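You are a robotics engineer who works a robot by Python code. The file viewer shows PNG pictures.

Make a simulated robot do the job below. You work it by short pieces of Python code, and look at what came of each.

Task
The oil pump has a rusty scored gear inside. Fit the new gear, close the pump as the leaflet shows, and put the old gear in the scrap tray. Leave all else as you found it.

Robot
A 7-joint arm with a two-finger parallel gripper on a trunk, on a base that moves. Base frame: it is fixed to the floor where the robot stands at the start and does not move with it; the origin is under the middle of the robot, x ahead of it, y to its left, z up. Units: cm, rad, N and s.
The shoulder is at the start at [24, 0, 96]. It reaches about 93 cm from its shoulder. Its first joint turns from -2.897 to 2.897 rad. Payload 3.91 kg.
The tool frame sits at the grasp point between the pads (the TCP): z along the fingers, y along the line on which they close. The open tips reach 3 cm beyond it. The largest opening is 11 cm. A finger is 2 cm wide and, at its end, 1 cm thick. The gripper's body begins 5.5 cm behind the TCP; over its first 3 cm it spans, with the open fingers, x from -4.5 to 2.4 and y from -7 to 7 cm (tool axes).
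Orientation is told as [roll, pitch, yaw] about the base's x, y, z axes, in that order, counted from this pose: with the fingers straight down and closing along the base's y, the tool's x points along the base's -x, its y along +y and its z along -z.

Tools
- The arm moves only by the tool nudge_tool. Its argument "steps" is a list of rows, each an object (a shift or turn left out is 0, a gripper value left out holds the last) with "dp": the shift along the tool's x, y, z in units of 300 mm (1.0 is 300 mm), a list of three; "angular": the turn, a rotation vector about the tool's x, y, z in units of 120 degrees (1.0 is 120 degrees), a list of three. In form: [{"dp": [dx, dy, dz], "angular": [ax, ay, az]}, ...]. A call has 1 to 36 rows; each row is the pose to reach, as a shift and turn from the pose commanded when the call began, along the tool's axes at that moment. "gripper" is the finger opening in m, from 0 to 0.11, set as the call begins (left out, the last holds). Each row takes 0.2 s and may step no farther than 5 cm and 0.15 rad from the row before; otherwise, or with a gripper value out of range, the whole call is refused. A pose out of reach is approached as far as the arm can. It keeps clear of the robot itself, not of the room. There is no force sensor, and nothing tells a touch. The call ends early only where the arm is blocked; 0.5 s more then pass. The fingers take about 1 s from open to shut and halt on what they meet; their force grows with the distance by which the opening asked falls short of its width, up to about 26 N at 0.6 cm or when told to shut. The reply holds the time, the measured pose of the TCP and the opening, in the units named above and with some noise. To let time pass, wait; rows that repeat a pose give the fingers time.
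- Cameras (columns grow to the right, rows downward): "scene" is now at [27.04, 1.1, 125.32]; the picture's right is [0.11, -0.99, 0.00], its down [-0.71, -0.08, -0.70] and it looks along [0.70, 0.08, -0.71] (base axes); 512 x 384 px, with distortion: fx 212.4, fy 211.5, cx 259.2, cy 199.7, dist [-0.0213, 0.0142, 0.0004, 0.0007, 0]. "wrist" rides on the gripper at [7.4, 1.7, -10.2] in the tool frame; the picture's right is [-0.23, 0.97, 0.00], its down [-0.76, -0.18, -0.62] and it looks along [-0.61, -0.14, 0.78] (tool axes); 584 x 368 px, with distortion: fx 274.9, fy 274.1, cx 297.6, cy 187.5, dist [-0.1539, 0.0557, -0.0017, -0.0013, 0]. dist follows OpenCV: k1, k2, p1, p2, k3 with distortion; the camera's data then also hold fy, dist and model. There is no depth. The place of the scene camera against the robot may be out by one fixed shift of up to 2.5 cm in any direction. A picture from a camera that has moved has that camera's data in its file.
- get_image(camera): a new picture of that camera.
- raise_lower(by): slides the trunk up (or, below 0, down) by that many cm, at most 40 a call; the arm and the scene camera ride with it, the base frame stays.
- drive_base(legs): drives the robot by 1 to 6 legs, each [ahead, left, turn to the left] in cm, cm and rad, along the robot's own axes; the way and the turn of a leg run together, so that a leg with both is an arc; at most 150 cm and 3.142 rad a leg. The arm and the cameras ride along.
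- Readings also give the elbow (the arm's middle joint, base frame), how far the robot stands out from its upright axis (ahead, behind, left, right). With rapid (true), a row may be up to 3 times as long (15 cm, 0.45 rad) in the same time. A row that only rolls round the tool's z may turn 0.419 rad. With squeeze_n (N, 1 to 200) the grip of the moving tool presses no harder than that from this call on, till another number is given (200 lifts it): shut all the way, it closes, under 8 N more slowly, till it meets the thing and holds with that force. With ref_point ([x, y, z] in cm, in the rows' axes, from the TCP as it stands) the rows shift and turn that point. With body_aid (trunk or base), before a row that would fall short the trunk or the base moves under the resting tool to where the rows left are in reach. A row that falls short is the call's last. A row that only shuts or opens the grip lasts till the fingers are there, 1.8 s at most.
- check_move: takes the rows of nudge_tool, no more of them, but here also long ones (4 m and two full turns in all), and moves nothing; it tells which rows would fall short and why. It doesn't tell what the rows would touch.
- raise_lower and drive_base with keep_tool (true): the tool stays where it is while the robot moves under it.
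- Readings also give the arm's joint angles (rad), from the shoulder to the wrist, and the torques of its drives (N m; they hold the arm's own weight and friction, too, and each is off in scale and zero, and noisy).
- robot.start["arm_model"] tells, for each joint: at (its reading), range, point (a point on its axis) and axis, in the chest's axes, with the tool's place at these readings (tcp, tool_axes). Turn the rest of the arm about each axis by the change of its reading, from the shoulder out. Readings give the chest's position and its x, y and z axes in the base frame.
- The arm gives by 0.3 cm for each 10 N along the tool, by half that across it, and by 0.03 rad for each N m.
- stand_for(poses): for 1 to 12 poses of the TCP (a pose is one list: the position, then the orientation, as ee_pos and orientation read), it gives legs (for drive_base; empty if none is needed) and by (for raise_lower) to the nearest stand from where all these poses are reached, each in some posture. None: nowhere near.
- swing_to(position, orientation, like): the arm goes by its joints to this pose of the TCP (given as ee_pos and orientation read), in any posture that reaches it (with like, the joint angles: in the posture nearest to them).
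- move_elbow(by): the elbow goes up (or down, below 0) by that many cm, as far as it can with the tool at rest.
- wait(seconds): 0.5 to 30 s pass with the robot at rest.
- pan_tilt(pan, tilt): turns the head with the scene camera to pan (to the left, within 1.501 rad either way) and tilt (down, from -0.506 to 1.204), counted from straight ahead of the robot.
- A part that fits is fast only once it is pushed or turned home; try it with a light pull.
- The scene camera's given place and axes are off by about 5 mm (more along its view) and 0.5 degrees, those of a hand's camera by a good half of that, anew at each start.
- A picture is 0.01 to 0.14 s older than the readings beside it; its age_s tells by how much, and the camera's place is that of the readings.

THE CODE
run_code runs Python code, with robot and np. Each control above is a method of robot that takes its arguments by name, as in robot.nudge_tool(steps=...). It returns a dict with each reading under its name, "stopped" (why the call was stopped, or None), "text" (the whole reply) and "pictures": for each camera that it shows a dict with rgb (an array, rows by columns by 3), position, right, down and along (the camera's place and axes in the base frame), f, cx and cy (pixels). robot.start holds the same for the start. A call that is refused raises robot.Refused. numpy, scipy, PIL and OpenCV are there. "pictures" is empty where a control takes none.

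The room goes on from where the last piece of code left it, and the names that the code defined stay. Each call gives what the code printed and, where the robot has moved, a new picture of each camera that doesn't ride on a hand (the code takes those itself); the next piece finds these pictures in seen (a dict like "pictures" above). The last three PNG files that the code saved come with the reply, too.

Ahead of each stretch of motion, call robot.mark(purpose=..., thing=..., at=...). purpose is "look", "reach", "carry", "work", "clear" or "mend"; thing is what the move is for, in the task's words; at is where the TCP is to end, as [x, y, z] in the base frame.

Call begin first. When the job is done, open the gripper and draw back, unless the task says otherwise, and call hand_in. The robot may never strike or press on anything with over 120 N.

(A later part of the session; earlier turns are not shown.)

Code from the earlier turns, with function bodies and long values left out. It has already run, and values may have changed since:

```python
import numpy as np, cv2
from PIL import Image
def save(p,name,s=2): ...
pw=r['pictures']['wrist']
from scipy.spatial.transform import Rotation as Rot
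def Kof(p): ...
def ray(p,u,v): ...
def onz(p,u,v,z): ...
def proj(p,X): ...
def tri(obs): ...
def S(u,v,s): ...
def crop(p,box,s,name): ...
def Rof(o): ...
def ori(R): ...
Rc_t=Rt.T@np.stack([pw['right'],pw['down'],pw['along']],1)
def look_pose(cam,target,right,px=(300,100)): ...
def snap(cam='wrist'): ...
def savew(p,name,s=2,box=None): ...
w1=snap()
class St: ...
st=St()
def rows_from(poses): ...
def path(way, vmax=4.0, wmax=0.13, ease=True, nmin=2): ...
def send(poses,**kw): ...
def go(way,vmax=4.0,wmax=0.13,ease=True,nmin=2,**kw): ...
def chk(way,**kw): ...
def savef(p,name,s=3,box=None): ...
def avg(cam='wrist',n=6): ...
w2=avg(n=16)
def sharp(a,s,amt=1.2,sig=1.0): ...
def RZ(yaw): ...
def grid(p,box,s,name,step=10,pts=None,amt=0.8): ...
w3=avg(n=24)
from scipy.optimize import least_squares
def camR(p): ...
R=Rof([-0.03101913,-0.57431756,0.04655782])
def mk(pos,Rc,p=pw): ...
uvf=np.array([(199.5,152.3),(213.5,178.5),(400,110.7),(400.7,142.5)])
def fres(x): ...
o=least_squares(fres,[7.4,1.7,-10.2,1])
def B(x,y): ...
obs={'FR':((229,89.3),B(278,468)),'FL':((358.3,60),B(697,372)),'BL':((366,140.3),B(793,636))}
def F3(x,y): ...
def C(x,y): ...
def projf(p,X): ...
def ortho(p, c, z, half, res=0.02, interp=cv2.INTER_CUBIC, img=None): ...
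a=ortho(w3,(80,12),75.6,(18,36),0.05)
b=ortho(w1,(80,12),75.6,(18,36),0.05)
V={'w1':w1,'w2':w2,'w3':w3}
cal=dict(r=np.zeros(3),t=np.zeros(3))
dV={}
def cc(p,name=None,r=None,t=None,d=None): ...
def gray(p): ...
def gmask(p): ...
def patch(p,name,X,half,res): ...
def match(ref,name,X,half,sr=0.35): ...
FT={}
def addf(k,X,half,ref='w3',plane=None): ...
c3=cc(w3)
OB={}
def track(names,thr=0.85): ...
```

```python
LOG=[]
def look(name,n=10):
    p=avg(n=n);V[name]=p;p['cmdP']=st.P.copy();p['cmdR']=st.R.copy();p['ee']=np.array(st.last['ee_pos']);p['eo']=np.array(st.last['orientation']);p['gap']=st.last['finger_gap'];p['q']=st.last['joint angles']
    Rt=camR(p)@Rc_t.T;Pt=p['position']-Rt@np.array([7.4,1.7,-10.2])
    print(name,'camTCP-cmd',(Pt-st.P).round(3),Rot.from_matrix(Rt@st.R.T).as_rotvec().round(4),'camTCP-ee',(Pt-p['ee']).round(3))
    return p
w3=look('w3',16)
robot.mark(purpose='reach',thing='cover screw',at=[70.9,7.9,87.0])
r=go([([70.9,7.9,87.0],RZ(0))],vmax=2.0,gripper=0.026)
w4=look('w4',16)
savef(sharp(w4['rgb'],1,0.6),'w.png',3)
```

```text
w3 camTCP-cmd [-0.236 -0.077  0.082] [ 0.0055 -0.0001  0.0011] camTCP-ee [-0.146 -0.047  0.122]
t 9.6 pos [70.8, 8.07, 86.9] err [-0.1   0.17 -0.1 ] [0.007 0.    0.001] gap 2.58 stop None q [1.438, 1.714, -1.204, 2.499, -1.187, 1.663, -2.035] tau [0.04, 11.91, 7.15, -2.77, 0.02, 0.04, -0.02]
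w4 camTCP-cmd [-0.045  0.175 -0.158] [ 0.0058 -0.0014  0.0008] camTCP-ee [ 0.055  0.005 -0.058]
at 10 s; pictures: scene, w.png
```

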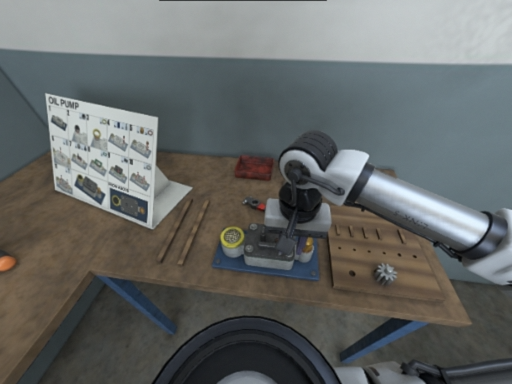

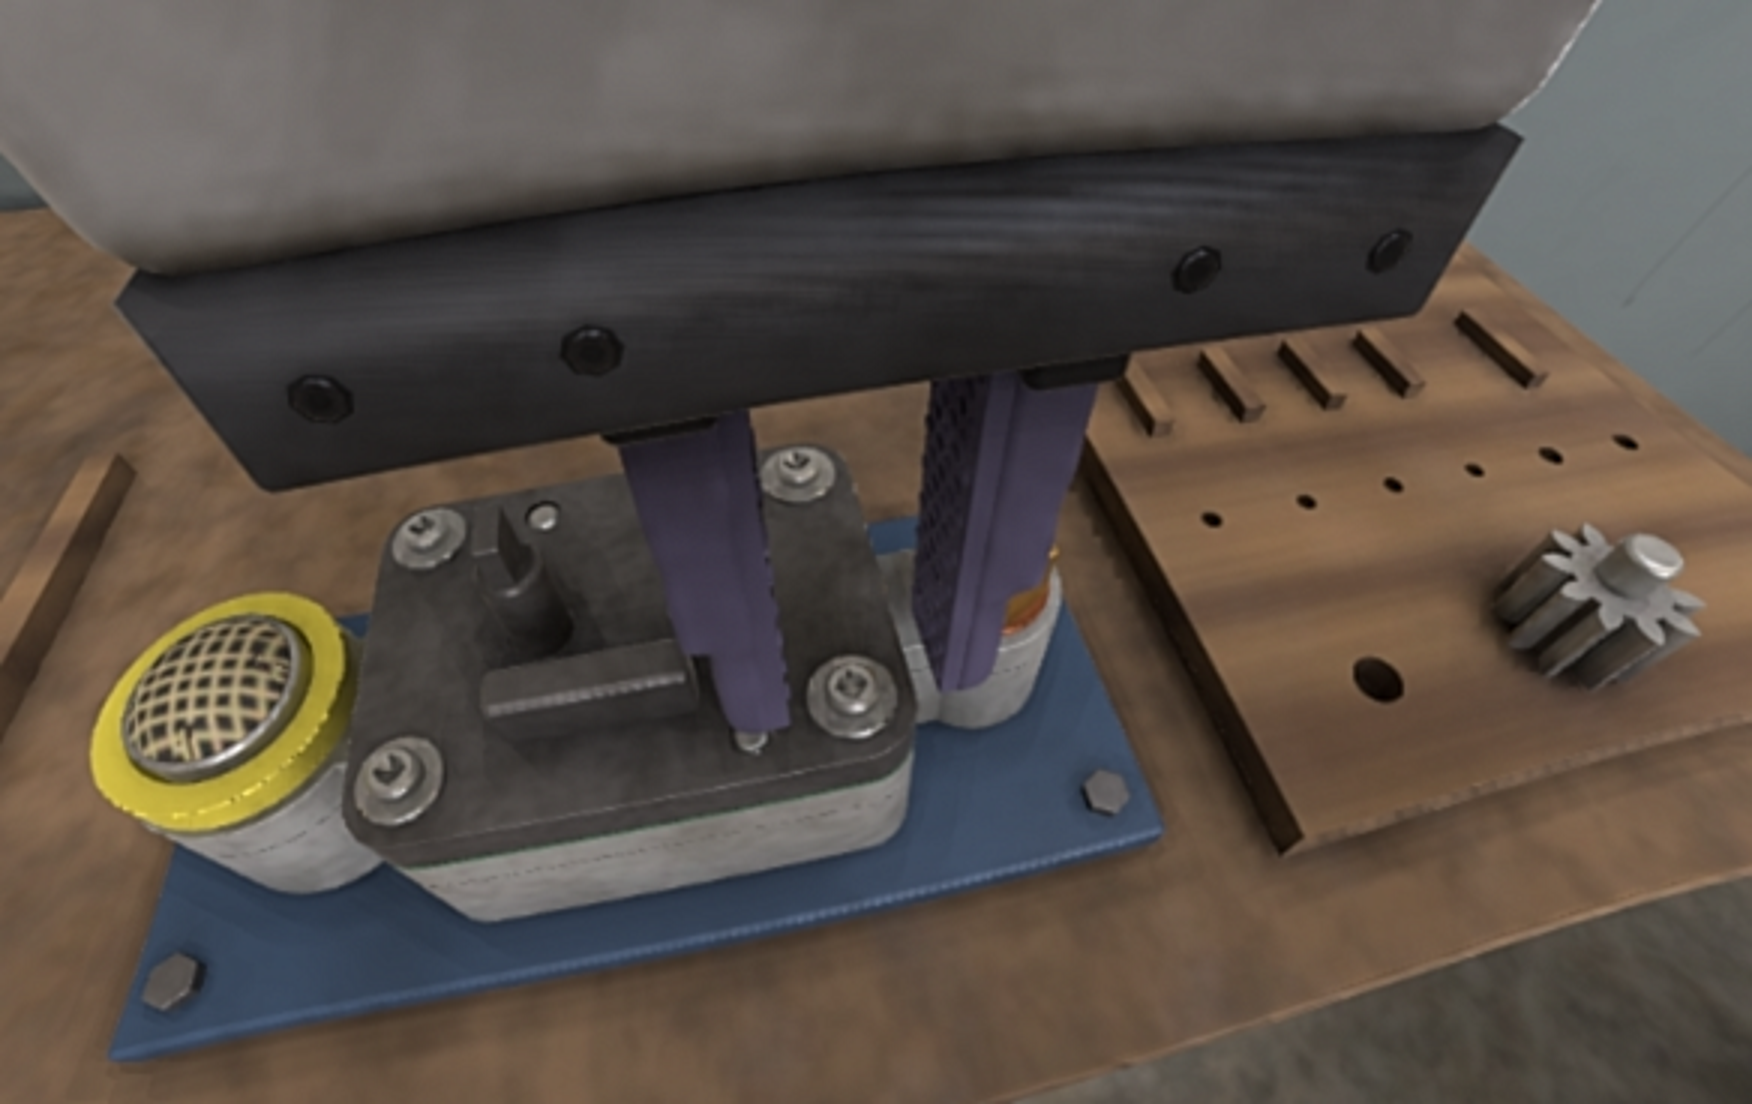

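```python
def BA(sp=0.08,sr=0.002,spx=0.15,verbose=True):
    names=[n for n in V if any(o[1]==n for o in OB) or any(f['ref']==n for f in FT.values())]
    keys=[k for k in FT if any((k,n) in OB for n in names)]
    planes=sorted({FT[k]['plane'] for k in keys if FT[k]['plane']})
    x0=np.r_[cal['r'],np.concatenate([dV.get(n,np.zeros(6)) for n in names]),np.concatenate([FT[k]['X'] for k in keys]),[np.mean([FT[k]['X'][2] for k in keys if FT[k]['plane']==p]) for p in planes]]
    per={n:([i for i,k in enumerate(keys) if (k,n) in OB or FT[k]['ref']==n]) for n in names}
    uv={n:np.array([OB[(keys[i],n)][0] if FT[keys[i]]['ref']!=n else FT[keys[i]]['uv'] for i in per[n]]).reshape(-1,2) for n in names}
    wt={n:np.array([FT[keys[i]].get('w',1.) for i in per[n]])[:,None] for n in names}
    pi=[i for i,k in enumerate(keys) if FT[k]['plane']];pj=[planes.index(FT[keys[i]]['plane']) for i in pi]
    nv=len(names);nk=len(keys)
    def un(x): return x[:3],x[3:3+6*nv].reshape(-1,6),x[3+6*nv:3+6*nv+3*nk].reshape(-1,3),x[3+6*nv+3*nk:]
    def rep(x):
        r,d,X,zp=un(x)
        return {n:(projf(cc(V[n],None,r,cal['t'],d[j]),X[per[n]])-uv[n]) for j,n in enumerate(names)}
    def f(x):
        r,d,X,zp=un(x)
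        e=np.concatenate([(v*wt[n]).ravel() for n,v in rep(x).items()])/spx
        e=np.sign(e)*np.sqrt(2*1.5**2*(np.sqrt(1+(e/1.5)**2)-1)+1e-12)
        return np.r_[e,r/0.004,(d[:,:3]/sp).ravel(),(d[:,3:]/sr).ravel(),(X[pi,2]-zp[pj])/0.01]
    o=least_squares(f,x0,method='lm',x_scale='jac',diff_step=None)
    r,d,X,zp=un(o.x);cal['r']=r
    for n,dd in zip(names,d): dV[n]=dd
    for k,xx in zip(keys,X): FT[k]['X']=xx
    C=np.linalg.inv(o.jac.T@o.jac);sd=un(np.sqrt(np.diag(C)))
    PL.update(dict(zip(planes,zp)))
    if verbose:
        print('rot',r.round(4),sd[0].round(4),'planes',dict(zip(planes,zp.round(3))),sd[3].round(3))
        for (n,e),dd in zip(rep(o.x).items(),d): print(n,len(e),'rms',np.sqrt((e**2).mean()).round(2),'d',dd[:3].round(3),dd[3:].round(4))
    return {k:(X[i],sd[2][i]) for i,k in enumerate(keys)}
PL={}
c3=cc(w3)
for k,uv in[('wFR',(230.3,87)),('wFL',(357.2,58.2)),('wBR',(256.4,158.6)),('wBL',(365,137.8))]:
    pass
for x,y in[(72,16.2),(74,16.8),(75.5,12),(77,11.5),(74,8.2),(76,9.5),(70.8,13),(70.8,14.8),(75.5,16)]:
    addf(f'c{x}_{y}',[x,y,81.7],0.8,'w3','c')
for y in np.arange(-20,26,3.):
    addf(f't65.8_{y}',[65.8,y,75.5],1.1,'w4','t')
c4=cc(w4)
for i,uv in enumerate([(1147,400),(1232,380),(1312,370),(1388,358)]):
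    pass
track(V,0.88); res=BA(); track(V,0.88); res=BA()
for k,(X,s) in res.items():
    if k[0] not in 'tc': print(k,X.round(3),s.round(3),[n for n in V if (k,n) in OB])
```

```text
rot [-0.004   0.0003 -0.0007] [0.003  0.0029 0.0032] planes {'b': np.float64(77.273), 'c': np.float64(82.19), 't': np.float64(75.922)} [0.172 0.119 0.16 ]
w1 29 rms 0.33 d [ 0.018  0.012 -0.029] [-0.001  -0.0019 -0.0006]
w3 28 rms 0.23 d [ 0.03   0.058 -0.008] [-0.0002  0.0001  0.0004]
w4 18 rms 0.19 d [-0.047 -0.07   0.037] [0.001  0.0009 0.0004]
rot [-0.0039  0.0004 -0.0005] [0.003  0.0029 0.0032] planes {'b': np.float64(77.255), 'c': np.float64(82.191), 't': np.float64(75.926)} [0.173 0.12  0.16 ]
w1 29 rms 0.32 d [ 0.014  0.013 -0.03 ] [-0.0011 -0.0021 -0.0006]
w3 28 rms 0.24 d [ 0.027  0.057 -0.009] [-0.0002  0.      0.0004]
w4 18 rms 0.22 d [-0.041 -0.07   0.039] [0.0011 0.0011 0.0003]
dowF [70.73  10.189 82.072] [0.088 0.085 0.139] ['w1']
dowB [77.642 14.376 82.052] [0.107 0.09  0.128] ['w1', 'w4']
boltFR [69.481  1.876 77.233] [0.102 0.117 0.162] ['w1', 'w4']
h0 [77.081 -5.111 77.256] [0.131 0.15  0.173] ['w1', 'w4']
h1 [77.023 -8.706 77.255] [0.138 0.17  0.173] ['w1', 'w4']
h2 [ 76.993 -12.35   77.256] [0.147 0.191 0.173] ['w1', 'w4']
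h3 [ 76.951 -15.955  77.255] [0.156 0.214 0.173] ['w1', 'w4']
h4 [ 76.93  -19.547  77.255] [0.165 0.239 0.173] ['w1', 'w4']
h5 [ 76.878 -23.156  77.254] [0.176 0.265 0.173] ['w1', 'w4']
big [70.478 -7.035 77.256] [0.117 0.156 0.173] ['w1', 'w4']
red [88.843 16.278 77.539] [0.178 0.123 0.174] ['w1']
rock [90.318 18.645 77.672] [0.185 0.127 0.173] ['w1']
at 10 s; pictures: none, as the robot has not moved
```

```python
Rct=Rc_t@Rot.from_rotvec(cal['r']).as_matrix();U_,_,W_=np.linalg.svd(Rct);Rct=U_@W_
def fres(x):
    c=mk(x[:3],Rct);w=x[3]
    return (proj(c,[[w,-5.5,3],[-w,-5.5,3],[w,5.5,3],[-w,5.5,3]])-uvf).ravel()
o=least_squares(fres,[7.4,1.7,-10.2,1]);print(o.x,o.fun.round(2));pct=o.x[:3].copy();fw=o.x[3]
def fingerpts(g):
    c=mk(pct,Rct);P=[]
    for s in(-1,1):
        for x in np.linspace(-fw,fw,9):P.append([x,s*g/2,3])
        for z in np.linspace(3,1,9):P+= [[fw,s*g/2,z],[-fw,s*g/2,z]]
    return projf(c,P)
def circ(c,r,n=36): 
    a=np.arange(n)*2*np.pi/n;return np.array(c,float)+np.stack([r*np.cos(a),r*np.sin(a),0*a],1)
c4=cc(w4,'w4')
grid(w4,(245,105,350,175),14,'a.png',pts=fingerpts(2.6))
a=ortho(c4,(74.2,12.5),82.35,(4.8,6.4),0.015);b=ortho(cc(w3,'w3'),(74.2,12.5),82.35,(4.8,6.4),0.015)
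Image.fromarray(np.vstack([a,b])).save('b.png');print(a.shape)
```

```text
[  7.41102394   1.63815467 -10.02127828   0.95235946] [ 0.22 -0.02 -0.21  0.14  0.1  -0.08 -0.13 -0.03]
(641, 855, 3)
at 10 s; pictures: a.png, b.png
```

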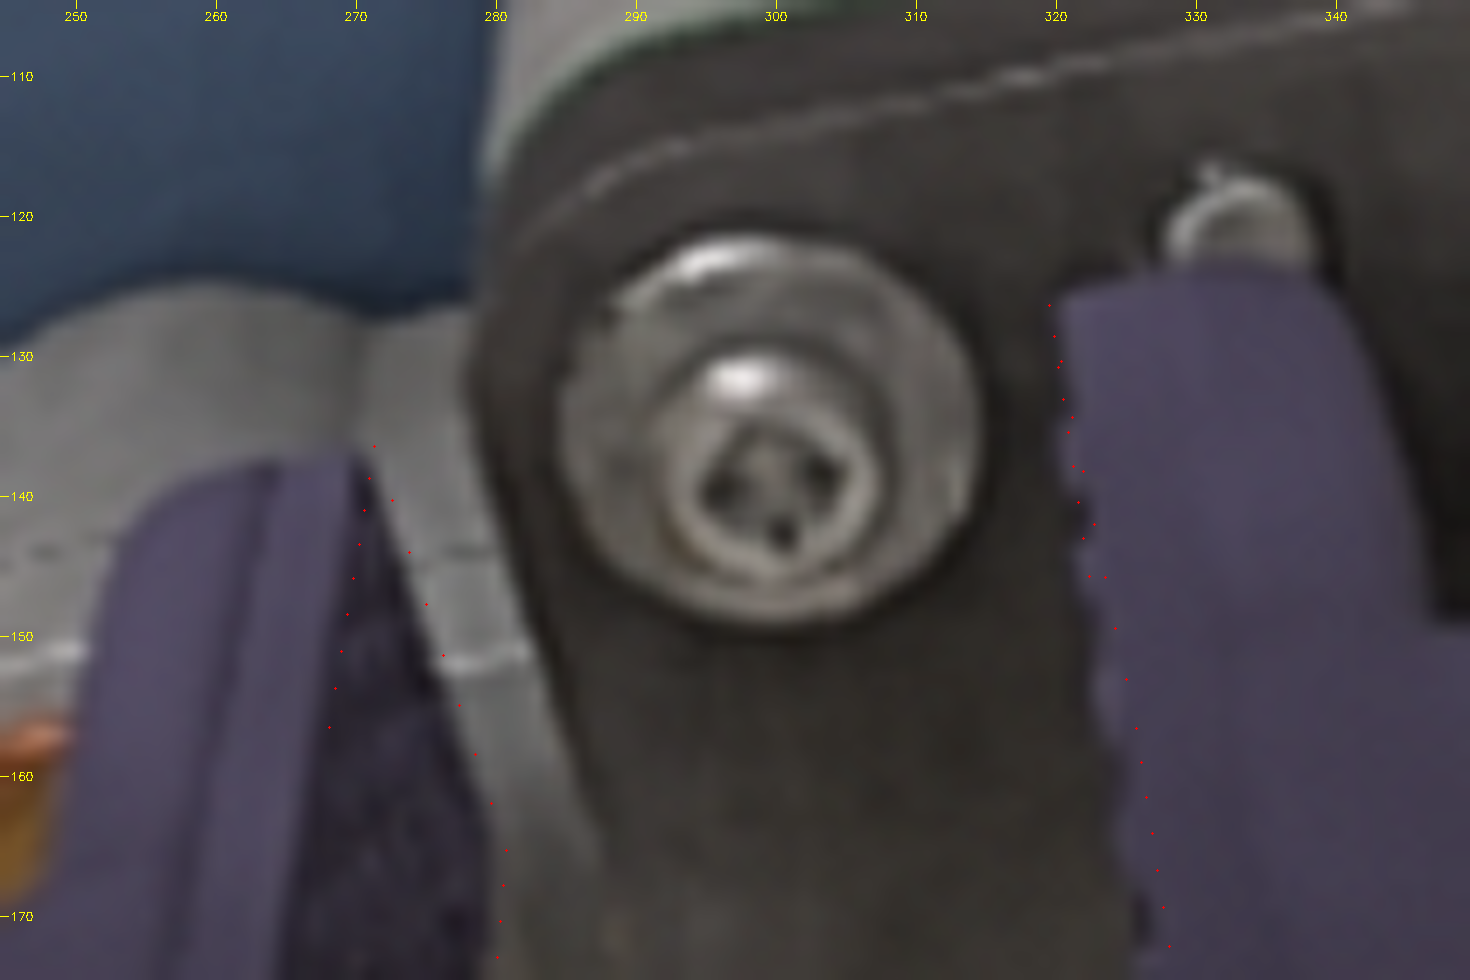

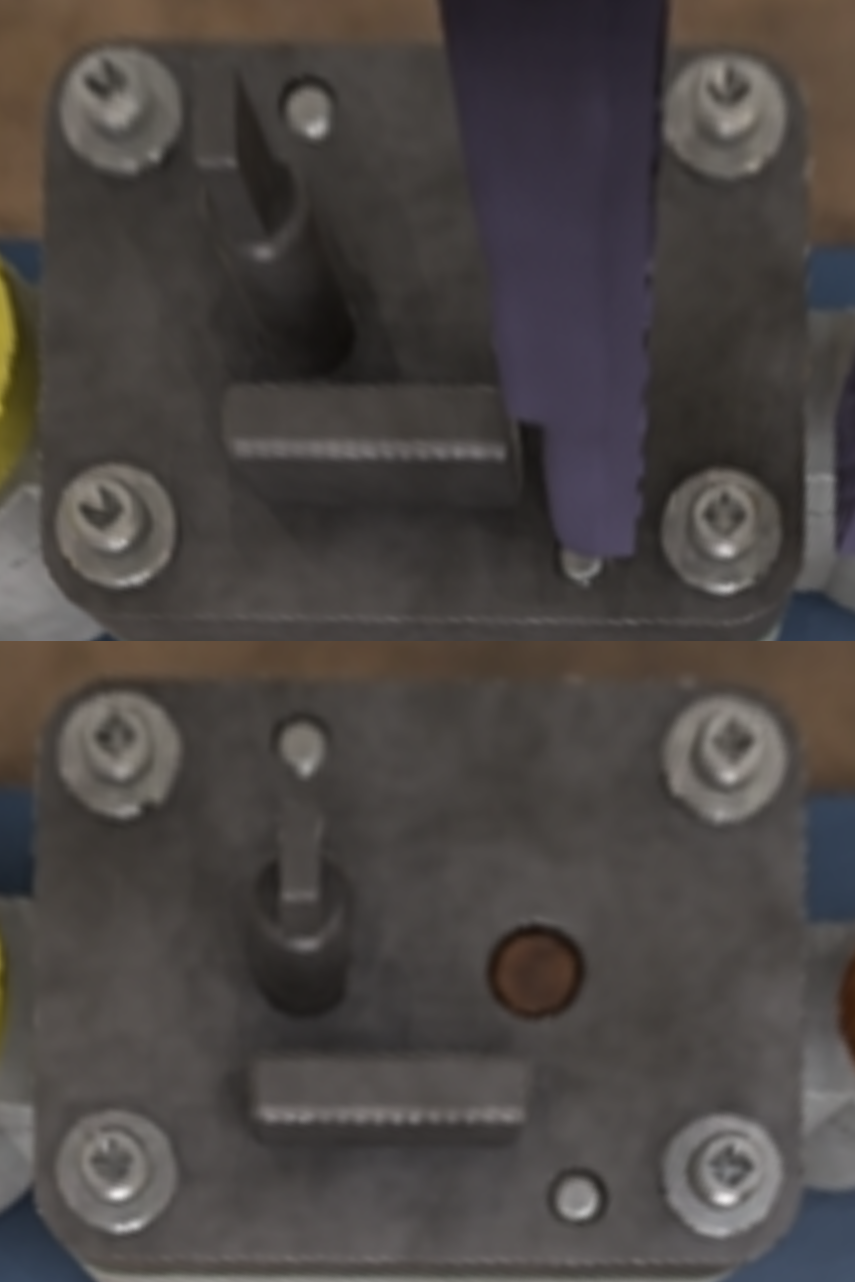

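```python
uvf2=np.vstack([uvf,[(270.3,136.7),(320.2,125.7)]])
def fres(x):
    c=mk(x[:3],Rct);w=x[3];e=x[4]
    return (proj(c,[[w,-5.5-e,3],[-w,-5.5-e,3],[w,5.5+e,3],[-w,5.5+e,3],[w,-1.3-e,3],[w,1.3+e,3]])-uvf2).ravel()
o=least_squares(fres,[7.4,1.7,-10.2,1,0]);print(o.x,o.fun.round(2));pct=o.x[:3].copy();fw=o.x[3]
from scipy.ndimage import map_coordinates
def fitcirc(p,name,c,z,r0,sign=-1,dr=0.18,angs=None,fixr=False,ch=None):
    # edge of a circle in the plane z; sign=-1: darker outside
    q=cc(p,name);g=gray(p) if ch is None else ch;c=np.array(c[:2],float);r=r0
    A=np.radians(np.arange(0,360,6) if angs is None else angs)
    for it in range(3):
        rs=np.arange(r-dr,r+dr,0.004);E=[]
        for a in A:
            X=np.stack([c[0]+rs*np.cos(a),c[1]+rs*np.sin(a),0*rs+z],1);uv=projf(q,X)
            v=map_coordinates(g,[uv[:,1],uv[:,0]],order=3,mode='nearest') if False else cv2.remap(g,uv[None,:,0].astype(np.float32),uv[None,:,1].astype(np.float32),cv2.INTER_CUBIC)[0]
            v=np.log(np.maximum(v,1)+15)
            d=sign*np.gradient(cv2.GaussianBlur(v[None].astype(np.float32),(0,0),4)[0]);i=d.argmax()
            if 2<i<len(rs)-3:E.append(X[i,:2])
        E=np.array(E)
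        o=least_squares(lambda x:np.linalg.norm(E-x[:2],axis=1)-(r0 if fixr else x[2]),[*c,r],loss='soft_l1',f_scale=0.012)
        c=o.x[:2];r=r0 if fixr else o.x[2];dr=max(0.1,dr*.8)
    return c,r,np.median(abs(o.fun))
W0={'FR':(71.03,8.07),'FL':(71.13,17.17),'BR':(77.3,8.0),'BL':(77.36,17.1)}
for k,c in W0.items():
    for n in('w1','w3','w4'):
        if n=='w1' and k=='BR':continue
        cc_,r_,e=fitcirc(V[n],n,c,82.32,0.9);print(k,n,cc_.round(3),round(r_,3),round(e,3))
def tool(name):
    q=cc(V[name],name);R=camR(q)@Rct.T;return q['position']-R@pct,R
for n in('w3','w4'):
    P,R=tool(n);print(n,P,P-V[n]['cmdP'],P-V[n]['ee'],ori(R))
```

```text
[  7.49554631   1.65960255 -10.17495205   0.96654537   0.06467773] [ 0.15 -0.1  -0.24  0.15  0.05 -0.18 -0.17 -0.02  0.03 -0.2   0.14  0.36]
FR w1 [71.026  8.077] 0.928 0.019
FR w3 [71.009  8.065] 0.902 0.014
FR w4 [71.064  8.088] 0.925 0.011
FL w1 [71.11  17.096] 0.918 0.02
FL w3 [71.069 17.169] 0.905 0.008
FL w4 [71.139 17.183] 0.919 0.015
BR w3 [77.266  8.028] 0.929 0.016
BR w4 [77.29   8.035] 0.93 0.013
BL w1 [77.311 17.044] 0.94 0.026
BL w3 [77.336 17.127] 0.93 0.016
BL w4 [77.386 17.111] 0.928 0.01
w3 [73.38677017 12.52225083 91.59872293] [-0.11322983  0.02225083  0.09872293] [-0.02322983  0.05225083  0.13872293] [ 0.00528677 -0.00014389  0.00147452]
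w4 [70.89839809  8.05917821 86.89488108] [-0.00160191  0.15917821 -0.10511892] [ 0.09839809 -0.01082179 -0.00511892] [ 0.00690969 -0.00024749  0.00109498]
at 10 s; pictures: none, as the robot has not moved
```

```python
def loc(name,thr=0.88,sp=0.08,sr=0.002,it=2,quiet=False):
    # camera pose of a new view from the mapped patches
    for _ in range(it):
        track([name],thr)
        ks=[k for k in FT if (k,name) in OB and FT[k].get('ok')]
        X=np.array([FT[k]['X'] for k in ks]).reshape(-1,3);uv=np.array([OB[(k,name)][0] for k in ks]).reshape(-1,2)
        def f(d):
            e=(projf(cc(V[name],None,d=d),X)-uv).ravel()/0.2
            e=np.sign(e)*np.sqrt(2*1.5**2*(np.sqrt(1+(e/1.5)**2)-1)+1e-12)
            return np.r_[e,d[:3]/sp,d[3:]/sr]
        o=least_squares(f,dV.get(name,np.zeros(6)),x_scale=[.05]*3+[.002]*3);dV[name]=o.x
    P,R=tool(name);tip=P+3*R[:,2]
    e=projf(cc(V[name],name),X)-uv
    if not quiet: print(name,'n',len(ks),'rms',np.sqrt((e**2).mean()).round(2),'d',o.x[:3].round(3),o.x[3:].round(4),'TIP',tip.round(3),'ori',ori(R).round(4),'tool-cmd',(P-V[name]['cmdP']).round(3))
    return tip,R
for k in res: FT[k]['ok']=True
def rel(name,tip,R,gain=1.0):
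    # commanded pose that brings the measured fingertip centre to tip, R
    P0,R0_=tool(name);p=V[name]
    Rn=R@R0_.T@p['cmdR']
    return p['cmdP']+(np.array(tip)-3*R[:,2]-P0),Rn
robot.mark(purpose='reach',thing='cover screw',at=[71.0,8.1,85.6])
r=go([rel('w4',[70.99,8.10,82.62],RZ(0))],vmax=0.8)
look('g1');loc('g1')
grid(V['g1'],(245,105,350,185),12,'a.png')
```

```text
t 10.9 pos [70.9, 8.0, 85.67] err [-0.09  0.06 -0.06] [ 0.004 -0.001  0.003] gap 2.58 stop None q [1.433, 1.705, -1.243, 2.512, -1.227, 1.653, -2.028] tau [0.17, 11.55, 7.27, -2.3, -0.03, 0.0, 0.0]
g1 camTCP-cmd [ 0.001  0.122 -0.135] [ 0.0041 -0.0009  0.004 ] camTCP-ee [ 0.092  0.063 -0.08 ]
g1 n 16 rms 0.62 d [-0.08  -0.033 -0.002] [-0.0016  0.0007 -0.0022] TIP [70.996  8.027 82.61 ] ori [-0.0043  0.      0.0008] tool-cmd [ 0.005  0.099 -0.115]
at 11 s; pictures: scene, a.png
```

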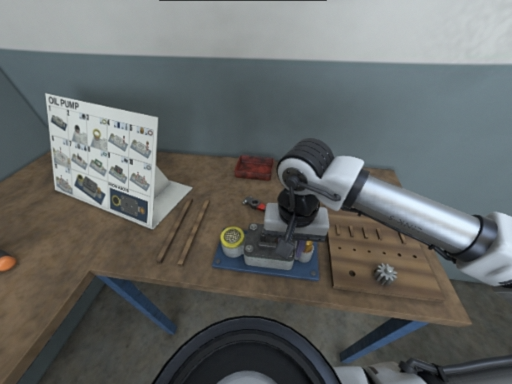

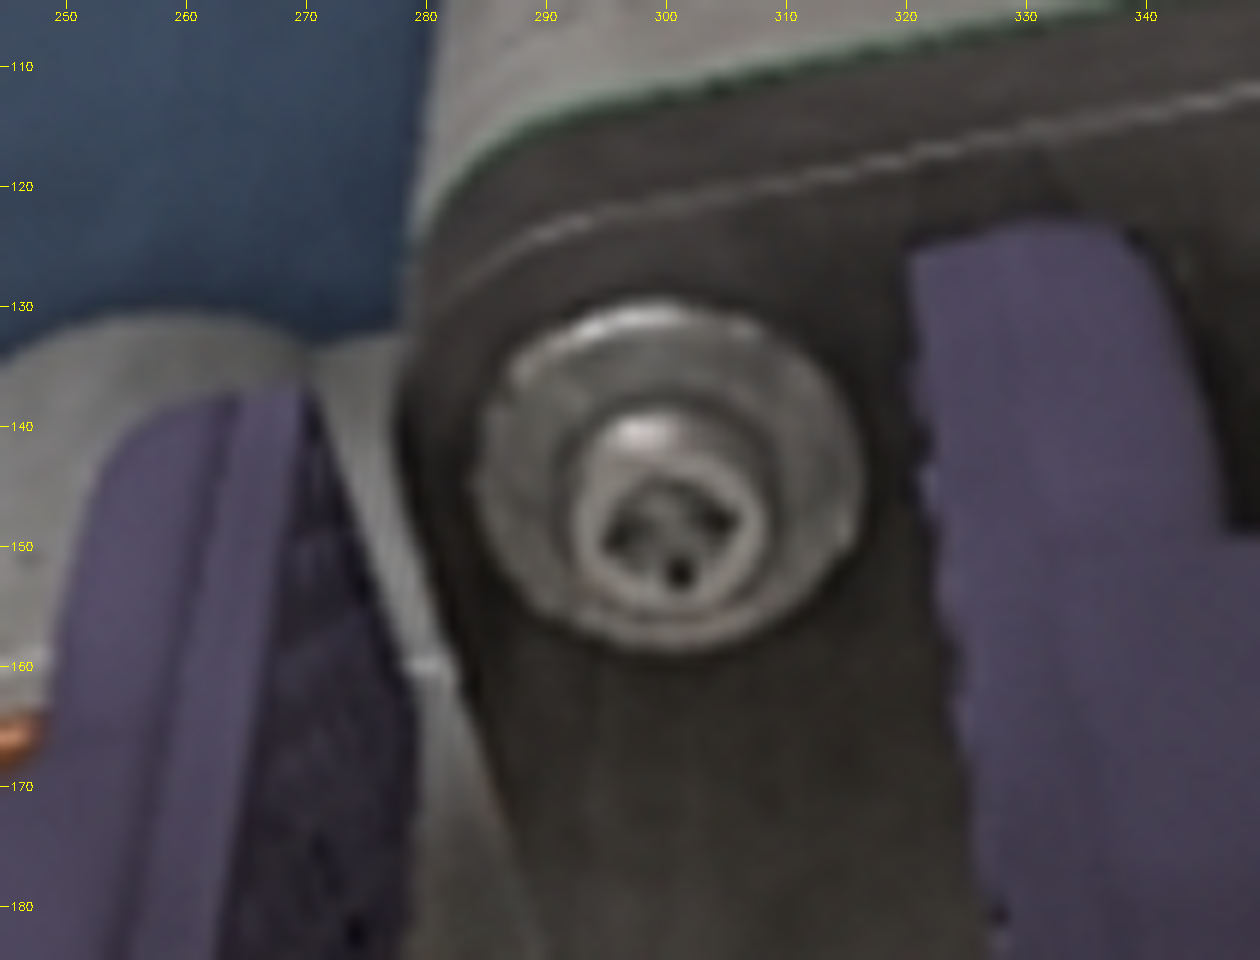

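```python
P,R=rel('g1',[70.99,8.10,82.58],RZ(0))
r=send([(P,R)]*2,gripper=0.0,squeeze_n=20)
look('g2');loc('g2')
grid(V['g2'],(245,105,350,185),12,'a.png')
```

```text
t 12.0 pos [70.93, 8.13, 85.62] err [-0.06  0.13 -0.08] [-0.001 -0.001 -0.002] gap 1.04 stop None q [1.431, 1.707, -1.244, 2.512, -1.227, 1.651, -2.019] tau [-0.23, 11.42, 7.4, -2.28, 0.08, -0.17, -0.07]
g2 camTCP-cmd [-0.152  0.142 -0.015] [-0.0004 -0.0006 -0.0043] camTCP-ee [-0.097  0.014  0.06 ]
g2 n 15 rms 0.22 d [ 0.04  -0.084 -0.034] [ 0.0002  0.0002 -0.0004] TIP [70.967  8.091 82.667] ori [-0.0028 -0.0002 -0.0065] tool-cmd [-0.019  0.098 -0.028]
at 12 s; pictures: scene, a.png
```

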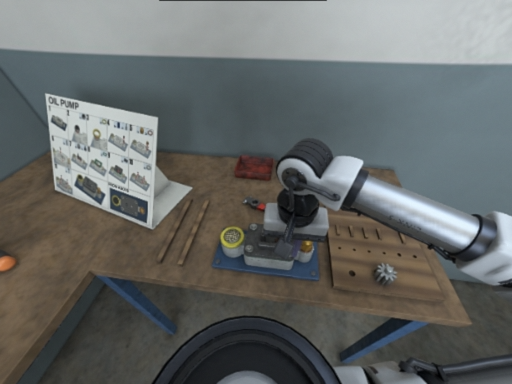

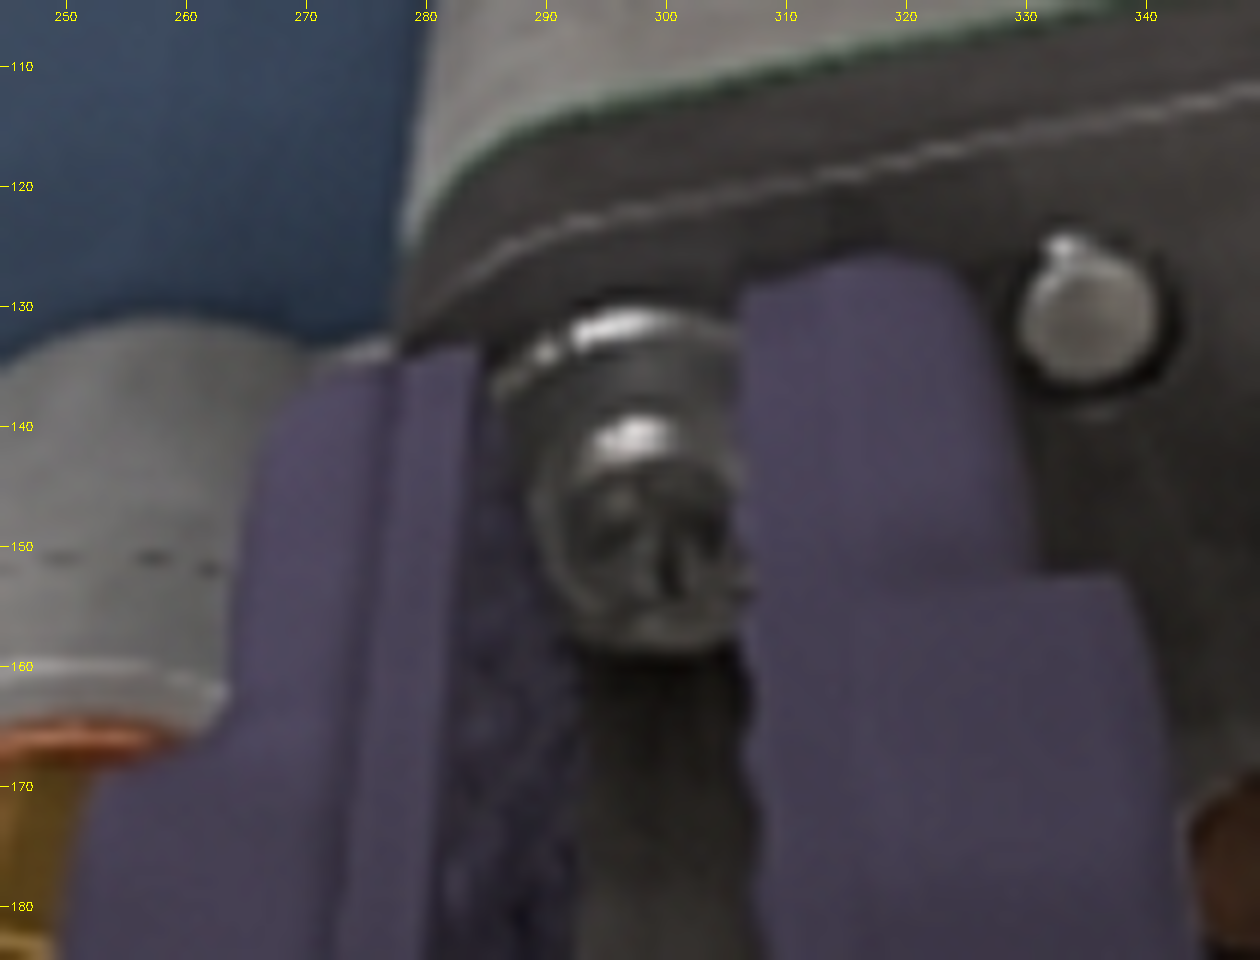

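```python
robot.mark(purpose='work',thing='cover screw',at=[71.0,8.1,86.0])
G={'FR':(st.P.copy(),st.R.copy())}
r=go([(st.P+[0,0,0.4],st.R)],vmax=0.2,ease=False)
look('g3');loc('g3')
grid(V['g3'],(245,105,350,185),12,'a.png')
```

```text
t 12.8 pos [70.91, 8.13, 85.66] err [-0.08  0.13 -0.44] [-0.001 -0.003 -0.   ] gap 0.98 stop None q [1.433, 1.707, -1.239, 2.513, -1.225, 1.651, -2.019] tau [0.52, 13.01, 9.64, -2.72, 0.83, 0.44, -0.04]
g3 camTCP-cmd [-0.036  0.023 -0.512] [-0.0008 -0.0024  0.0004] camTCP-ee [ 0.04  -0.106 -0.077]
g3 n 15 rms 0.26 d [-0.069  0.04   0.088] [ 0.0008  0.0007 -0.0025] TIP [70.97   8.087 82.689] ori [-0.0026 -0.0015 -0.004 ] tool-cmd [-0.02   0.093 -0.407]
at 13 s; pictures: scene, a.png
```

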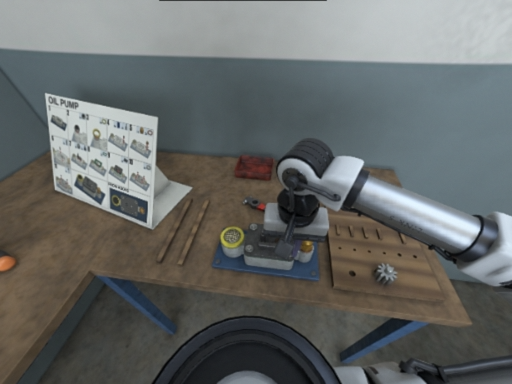

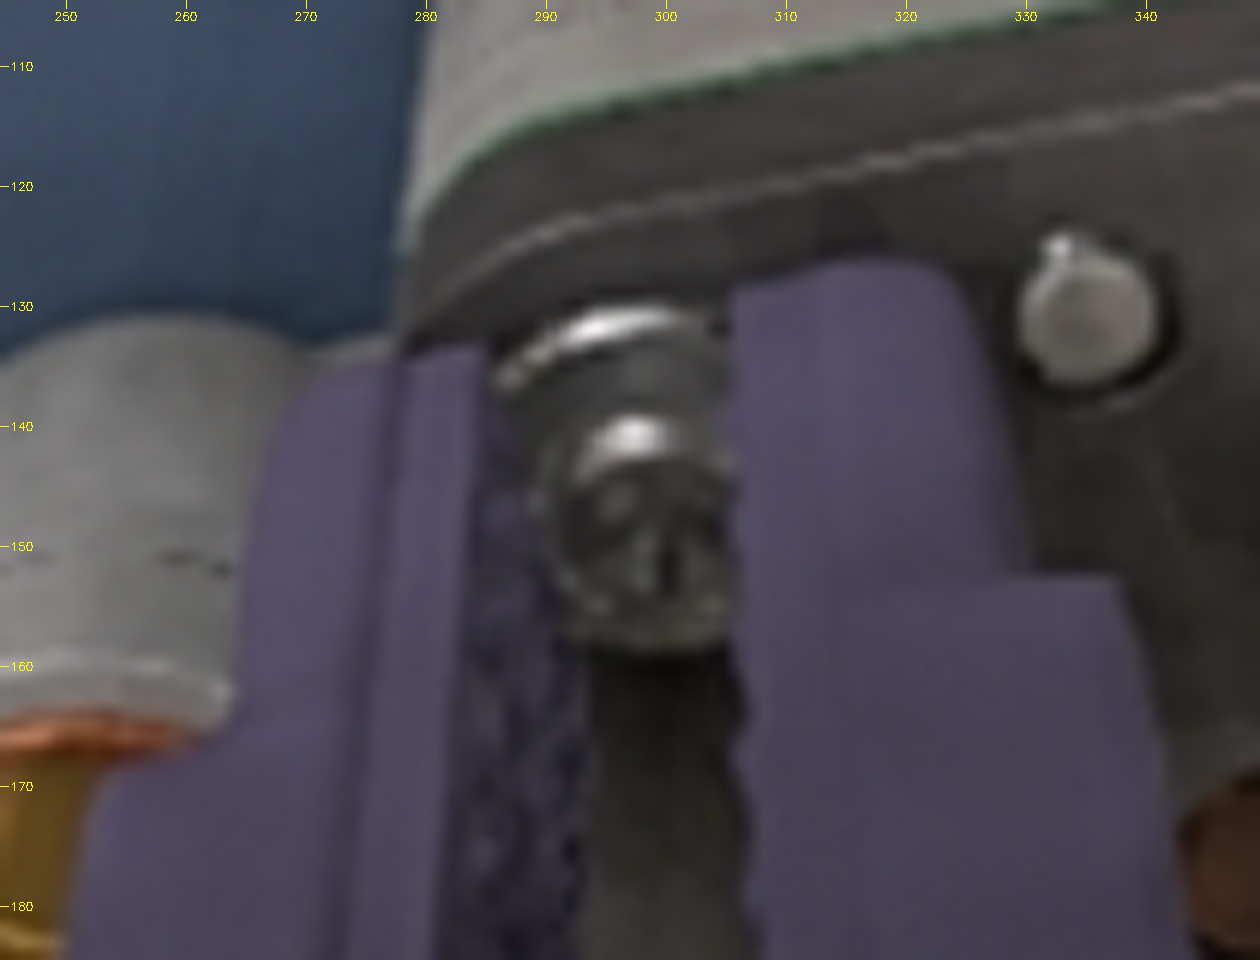

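```python
AM=robot.start['arm_model']
def FK(q):
    pts=[np.array(p,float) for p in AM['point']];ax=[np.array(a,float)/np.linalg.norm(a) for a in AM['axis']]
    tcp=np.array(AM['tcp'],float);R=np.array(AM['tool_axes'],float).T
    for i in range(7):
        M=Rot.from_rotvec(ax[i]*(q[i]-AM['at'][i])).as_matrix()
        for j in range(i+1,7): pts[j]=pts[i]+M@(pts[j]-pts[i]);ax[j]=M@ax[j]
        tcp=pts[i]+M@(tcp-pts[i]);R=M@R
    return tcp,R,pts,ax
def Jac(q,ext=3):
    tcp,R,pts,ax=FK(q);tip=tcp+ext*R[:,2]
    return np.array([np.r_[np.cross(a,(tip-p)/100),a] for p,a in zip(pts,ax)]).T
def force(r,r0):
    J=Jac(r['joint angles']);dt=np.array(r['joint torques'])-np.array(r0['joint torques'])
    return np.linalg.lstsq(J[:3].T,dt,rcond=None)[0].round(1),np.linalg.lstsq(J.T,dt,rcond=None)[0].round(2)
print(FK(r['joint angles'])[0]+np.array(r['chest position']),r['ee_pos'],r['elbow'],r['chest position'])
print(force(r,{'joint torques':[-0.23,11.42,7.4,-2.28,0.08,-0.17,-0.07]}))
print(Jac(r['joint angles']).round(2))
```

```text
[70.96308874  8.10506375 85.59058611] [70.91, 8.13, 85.66] [52.04, -22.47, 102.07] [34.06, 12.14, 95.99]
(array([-4.1, -2.2, 11.9]), array([-3.85, -1.22, 11.96, -0.26,  0.11, -0.15]))
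[[-0.04  0.02  0.14 -0.3  -0.21 -0.1  -0.  ]
 [-0.27 -0.13  0.05  0.11  0.1  -0.21  0.  ]
 [-0.    0.08  0.26 -0.12 -0.    0.   -0.  ]
 [ 0.   -0.99  0.14 -0.34  0.44 -0.9   0.  ]
 [ 0.   -0.14 -0.98  0.08  0.9   0.44 -0.  ]
 [-1.    0.    0.14  0.94  0.08 -0.   -1.  ]]
at 13 s; pictures: none, as the robot has not moved
```

```python
def yawed(R,a): return Rot.from_rotvec([0,0,a]).as_matrix()@R
P0,Rg=G['FR']
poses=[(P0+[0,0,0.2],Rg@Rot.from_rotvec([0,0,-a]).as_matrix()) for a in(0.08,0.25,0.45,0.65,0.8,0.88)]
print(robot.check_move(steps=rows_from(poses))['text'])
poses=[(P0+[0,0,0.2],Rg@Rot.from_rotvec([0,0,-a]).as_matrix()) for a in(0.02,0.15,0.3,0.45,0.6,0.75,0.85)]
r=send(poses)
look('g4');loc('g4')
grid(V['g4'],(245,105,350,185),12,'a.png');savef(V['g4'],'w.png',2)
```

```text
every row is in reach
t 14.6 pos [70.84, 8.05, 85.86] err [-0.15  0.05 -0.04] [ 0.004 -0.004  0.005] gap 0.92 stop None q [1.389, 1.576, -1.194, 2.512, -1.262, 1.784, -2.836] tau [-0.06, 11.69, 7.44, -2.04, -0.07, 0.03, 0.03]
g4 camTCP-cmd [-0.217  0.024 -0.065] [ 0.0049 -0.0049  0.0042] camTCP-ee [-0.071 -0.025 -0.03 ]
g4 n 4 rms 0.26 d [ 0.124 -0.123  0.005] [ 0.0003  0.0006 -0.0054] TIP [70.956  7.979 82.858] ori [-0.0013 -0.0047  0.8469] tool-cmd [-0.042 -0.031 -0.038]
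at 15 s; pictures: scene, a.png, w.png
```

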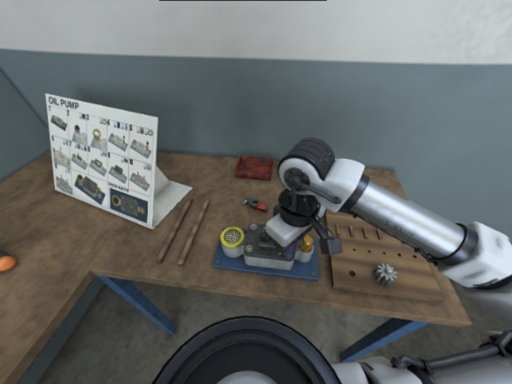

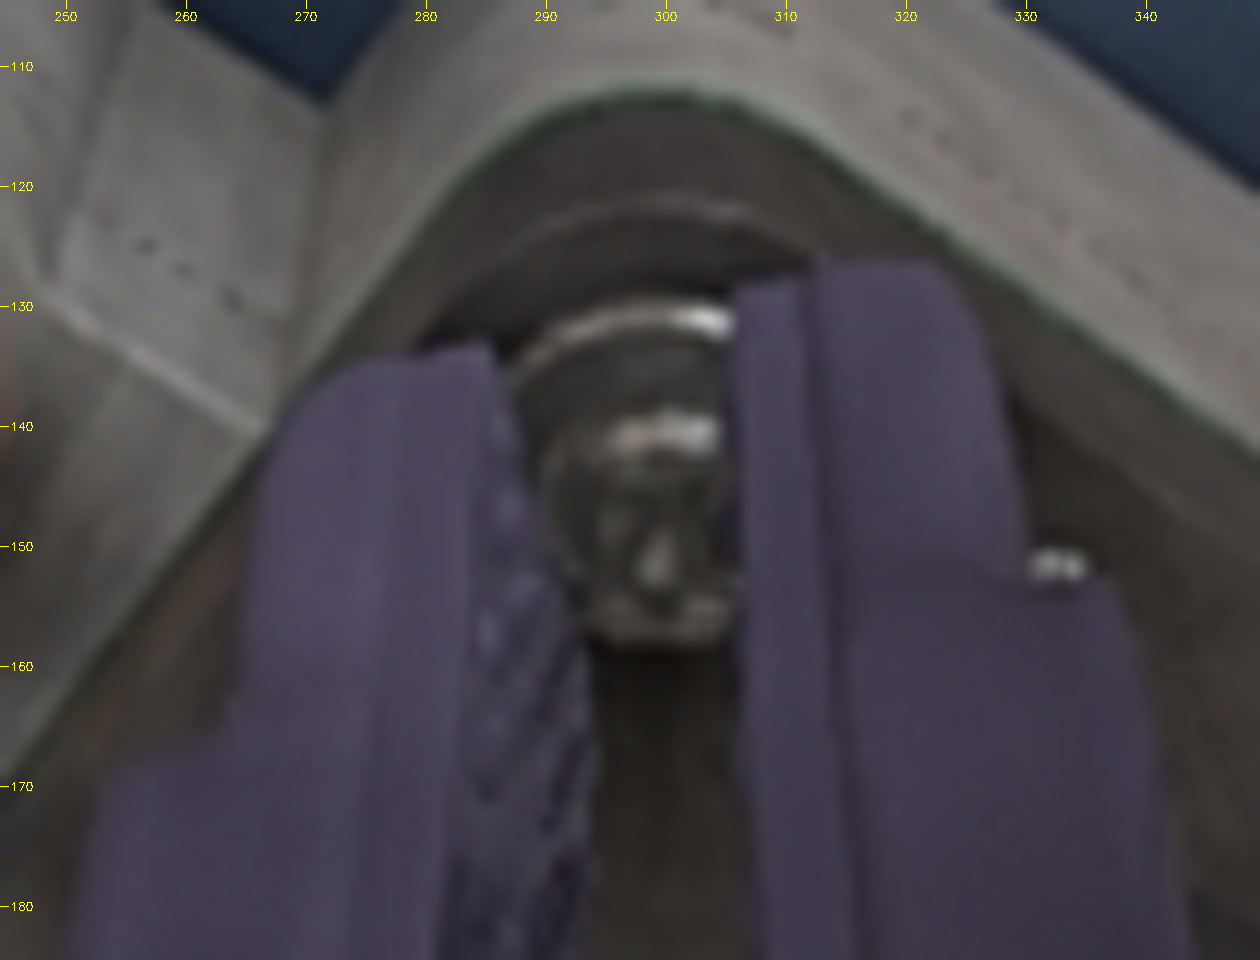

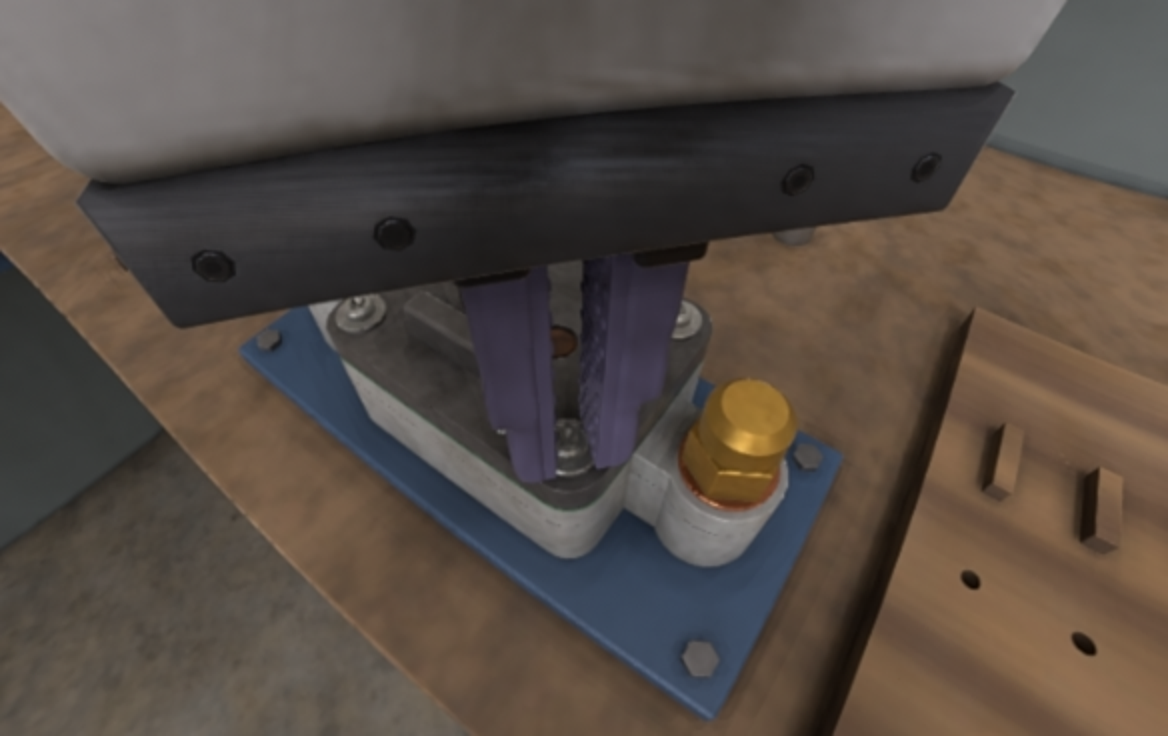

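```python
r0=r
r=go([(st.P+[0,0,0.35],st.R)],vmax=0.2,ease=False)
print(force(r,r0))
look('g5');loc('g5')
a=grid(V['g4'],(275,115,325,175),12,None);b=grid(V['g5'],(275,115,325,175),12,None);c=grid(V['g2'],(275,115,325,175),12,None)
Image.fromarray(np.hstack([c,a,b])).save('a.png')
```

```text
t 15.5 pos [70.89, 7.95, 86.28] err [-0.1  -0.05  0.03] [ 0.006 -0.004  0.005] gap 0.0 stop None q [1.388, 1.58, -1.182, 2.508, -1.248, 1.787, -2.834] tau [0.53, 12.69, 7.05, -1.81, -0.02, 0.0, 0.05]
(array([-1. , -1.8,  0. ]), array([-1.03, -0.38, -0.2 , -0.43, -0.08, -0.22]))
g5 camTCP-cmd [-0.15  -0.018 -0.112] [ 0.0064 -0.0042  0.0031] camTCP-ee [-0.054  0.034 -0.147]
g5 n 5 rms 0.3 d [ 0.082 -0.095  0.065] [ 0.0009  0.0011 -0.0057] TIP [70.974  7.975 83.219] ori [ 0.0009 -0.0055  0.8456] tool-cmd [-0.02  -0.04  -0.026]
at 16 s; pictures: scene, a.png
```

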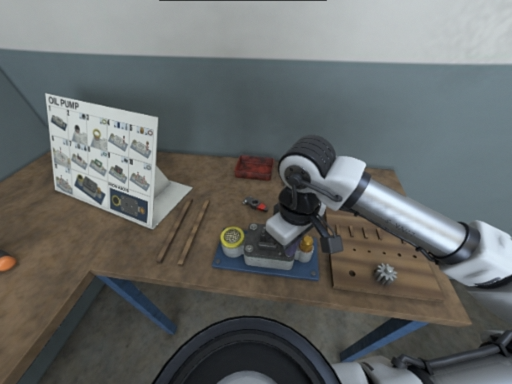

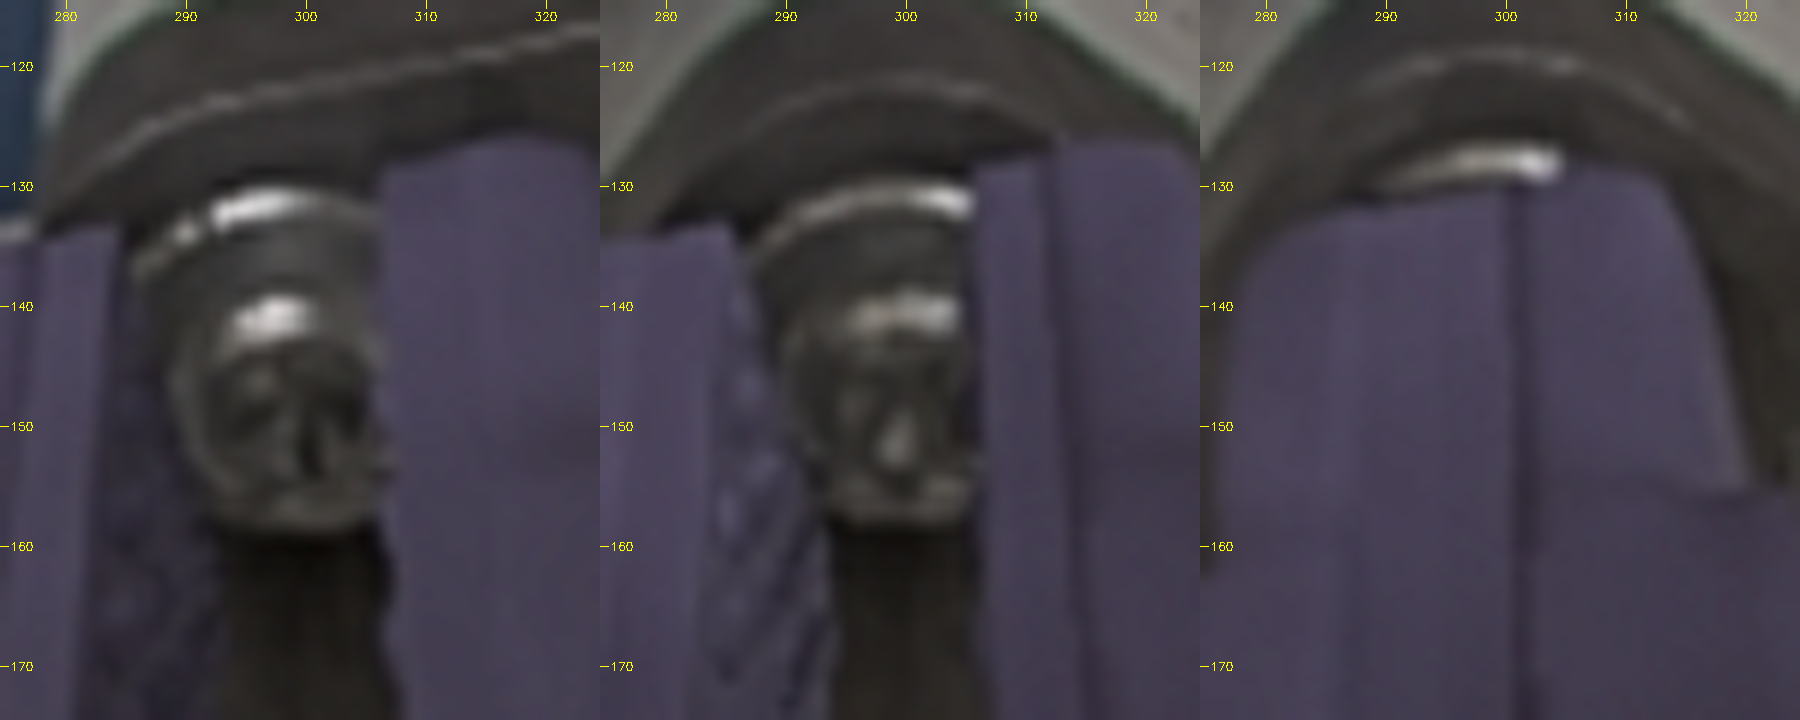

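```python
robot.mark(purpose='mend',thing='cover screw',at=[71.0,8.1,86.2])
poses=[(P0+[0,0,0.6],Rg@Rot.from_rotvec([0,0,-a]).as_matrix()) for a in(0.85,0.75,0.6,0.45,0.3,0.15,0.0)]
r=send(poses,gripper=0.022)
look('g6',16);loc('g6')
ims=[ortho(cc(V[n],n),(70.99,8.1),82.95,1.2,0.004) for n in('w4','g1','g6')]
Image.fromarray(np.hstack(ims)).save('a.png')
```

```text
t 17.8 pos [70.9, 8.04, 86.25] err [-0.09  0.04 -0.05] [ 0.004 -0.    -0.001] gap 2.2 stop None q [1.438, 1.716, -1.215, 2.506, -1.199, 1.658, -2.025] tau [-0.19, 12.06, 7.17, -2.33, 0.05, 0.05, 0.03]
g6 camTCP-cmd [-0.247  0.108  0.021] [ 0.0047 -0.0015 -0.0012] camTCP-ee [-0.162  0.069  0.066]
g6 n 18 rms 0.22 d [ 0.022 -0.083 -0.105] [ 0.0008  0.0005 -0.0009] TIP [70.85   8.078 83.23 ] ori [ 0.003  -0.0007 -0.0039] tool-cmd [-0.137  0.068 -0.065]
at 18 s; pictures: scene, a.png
```

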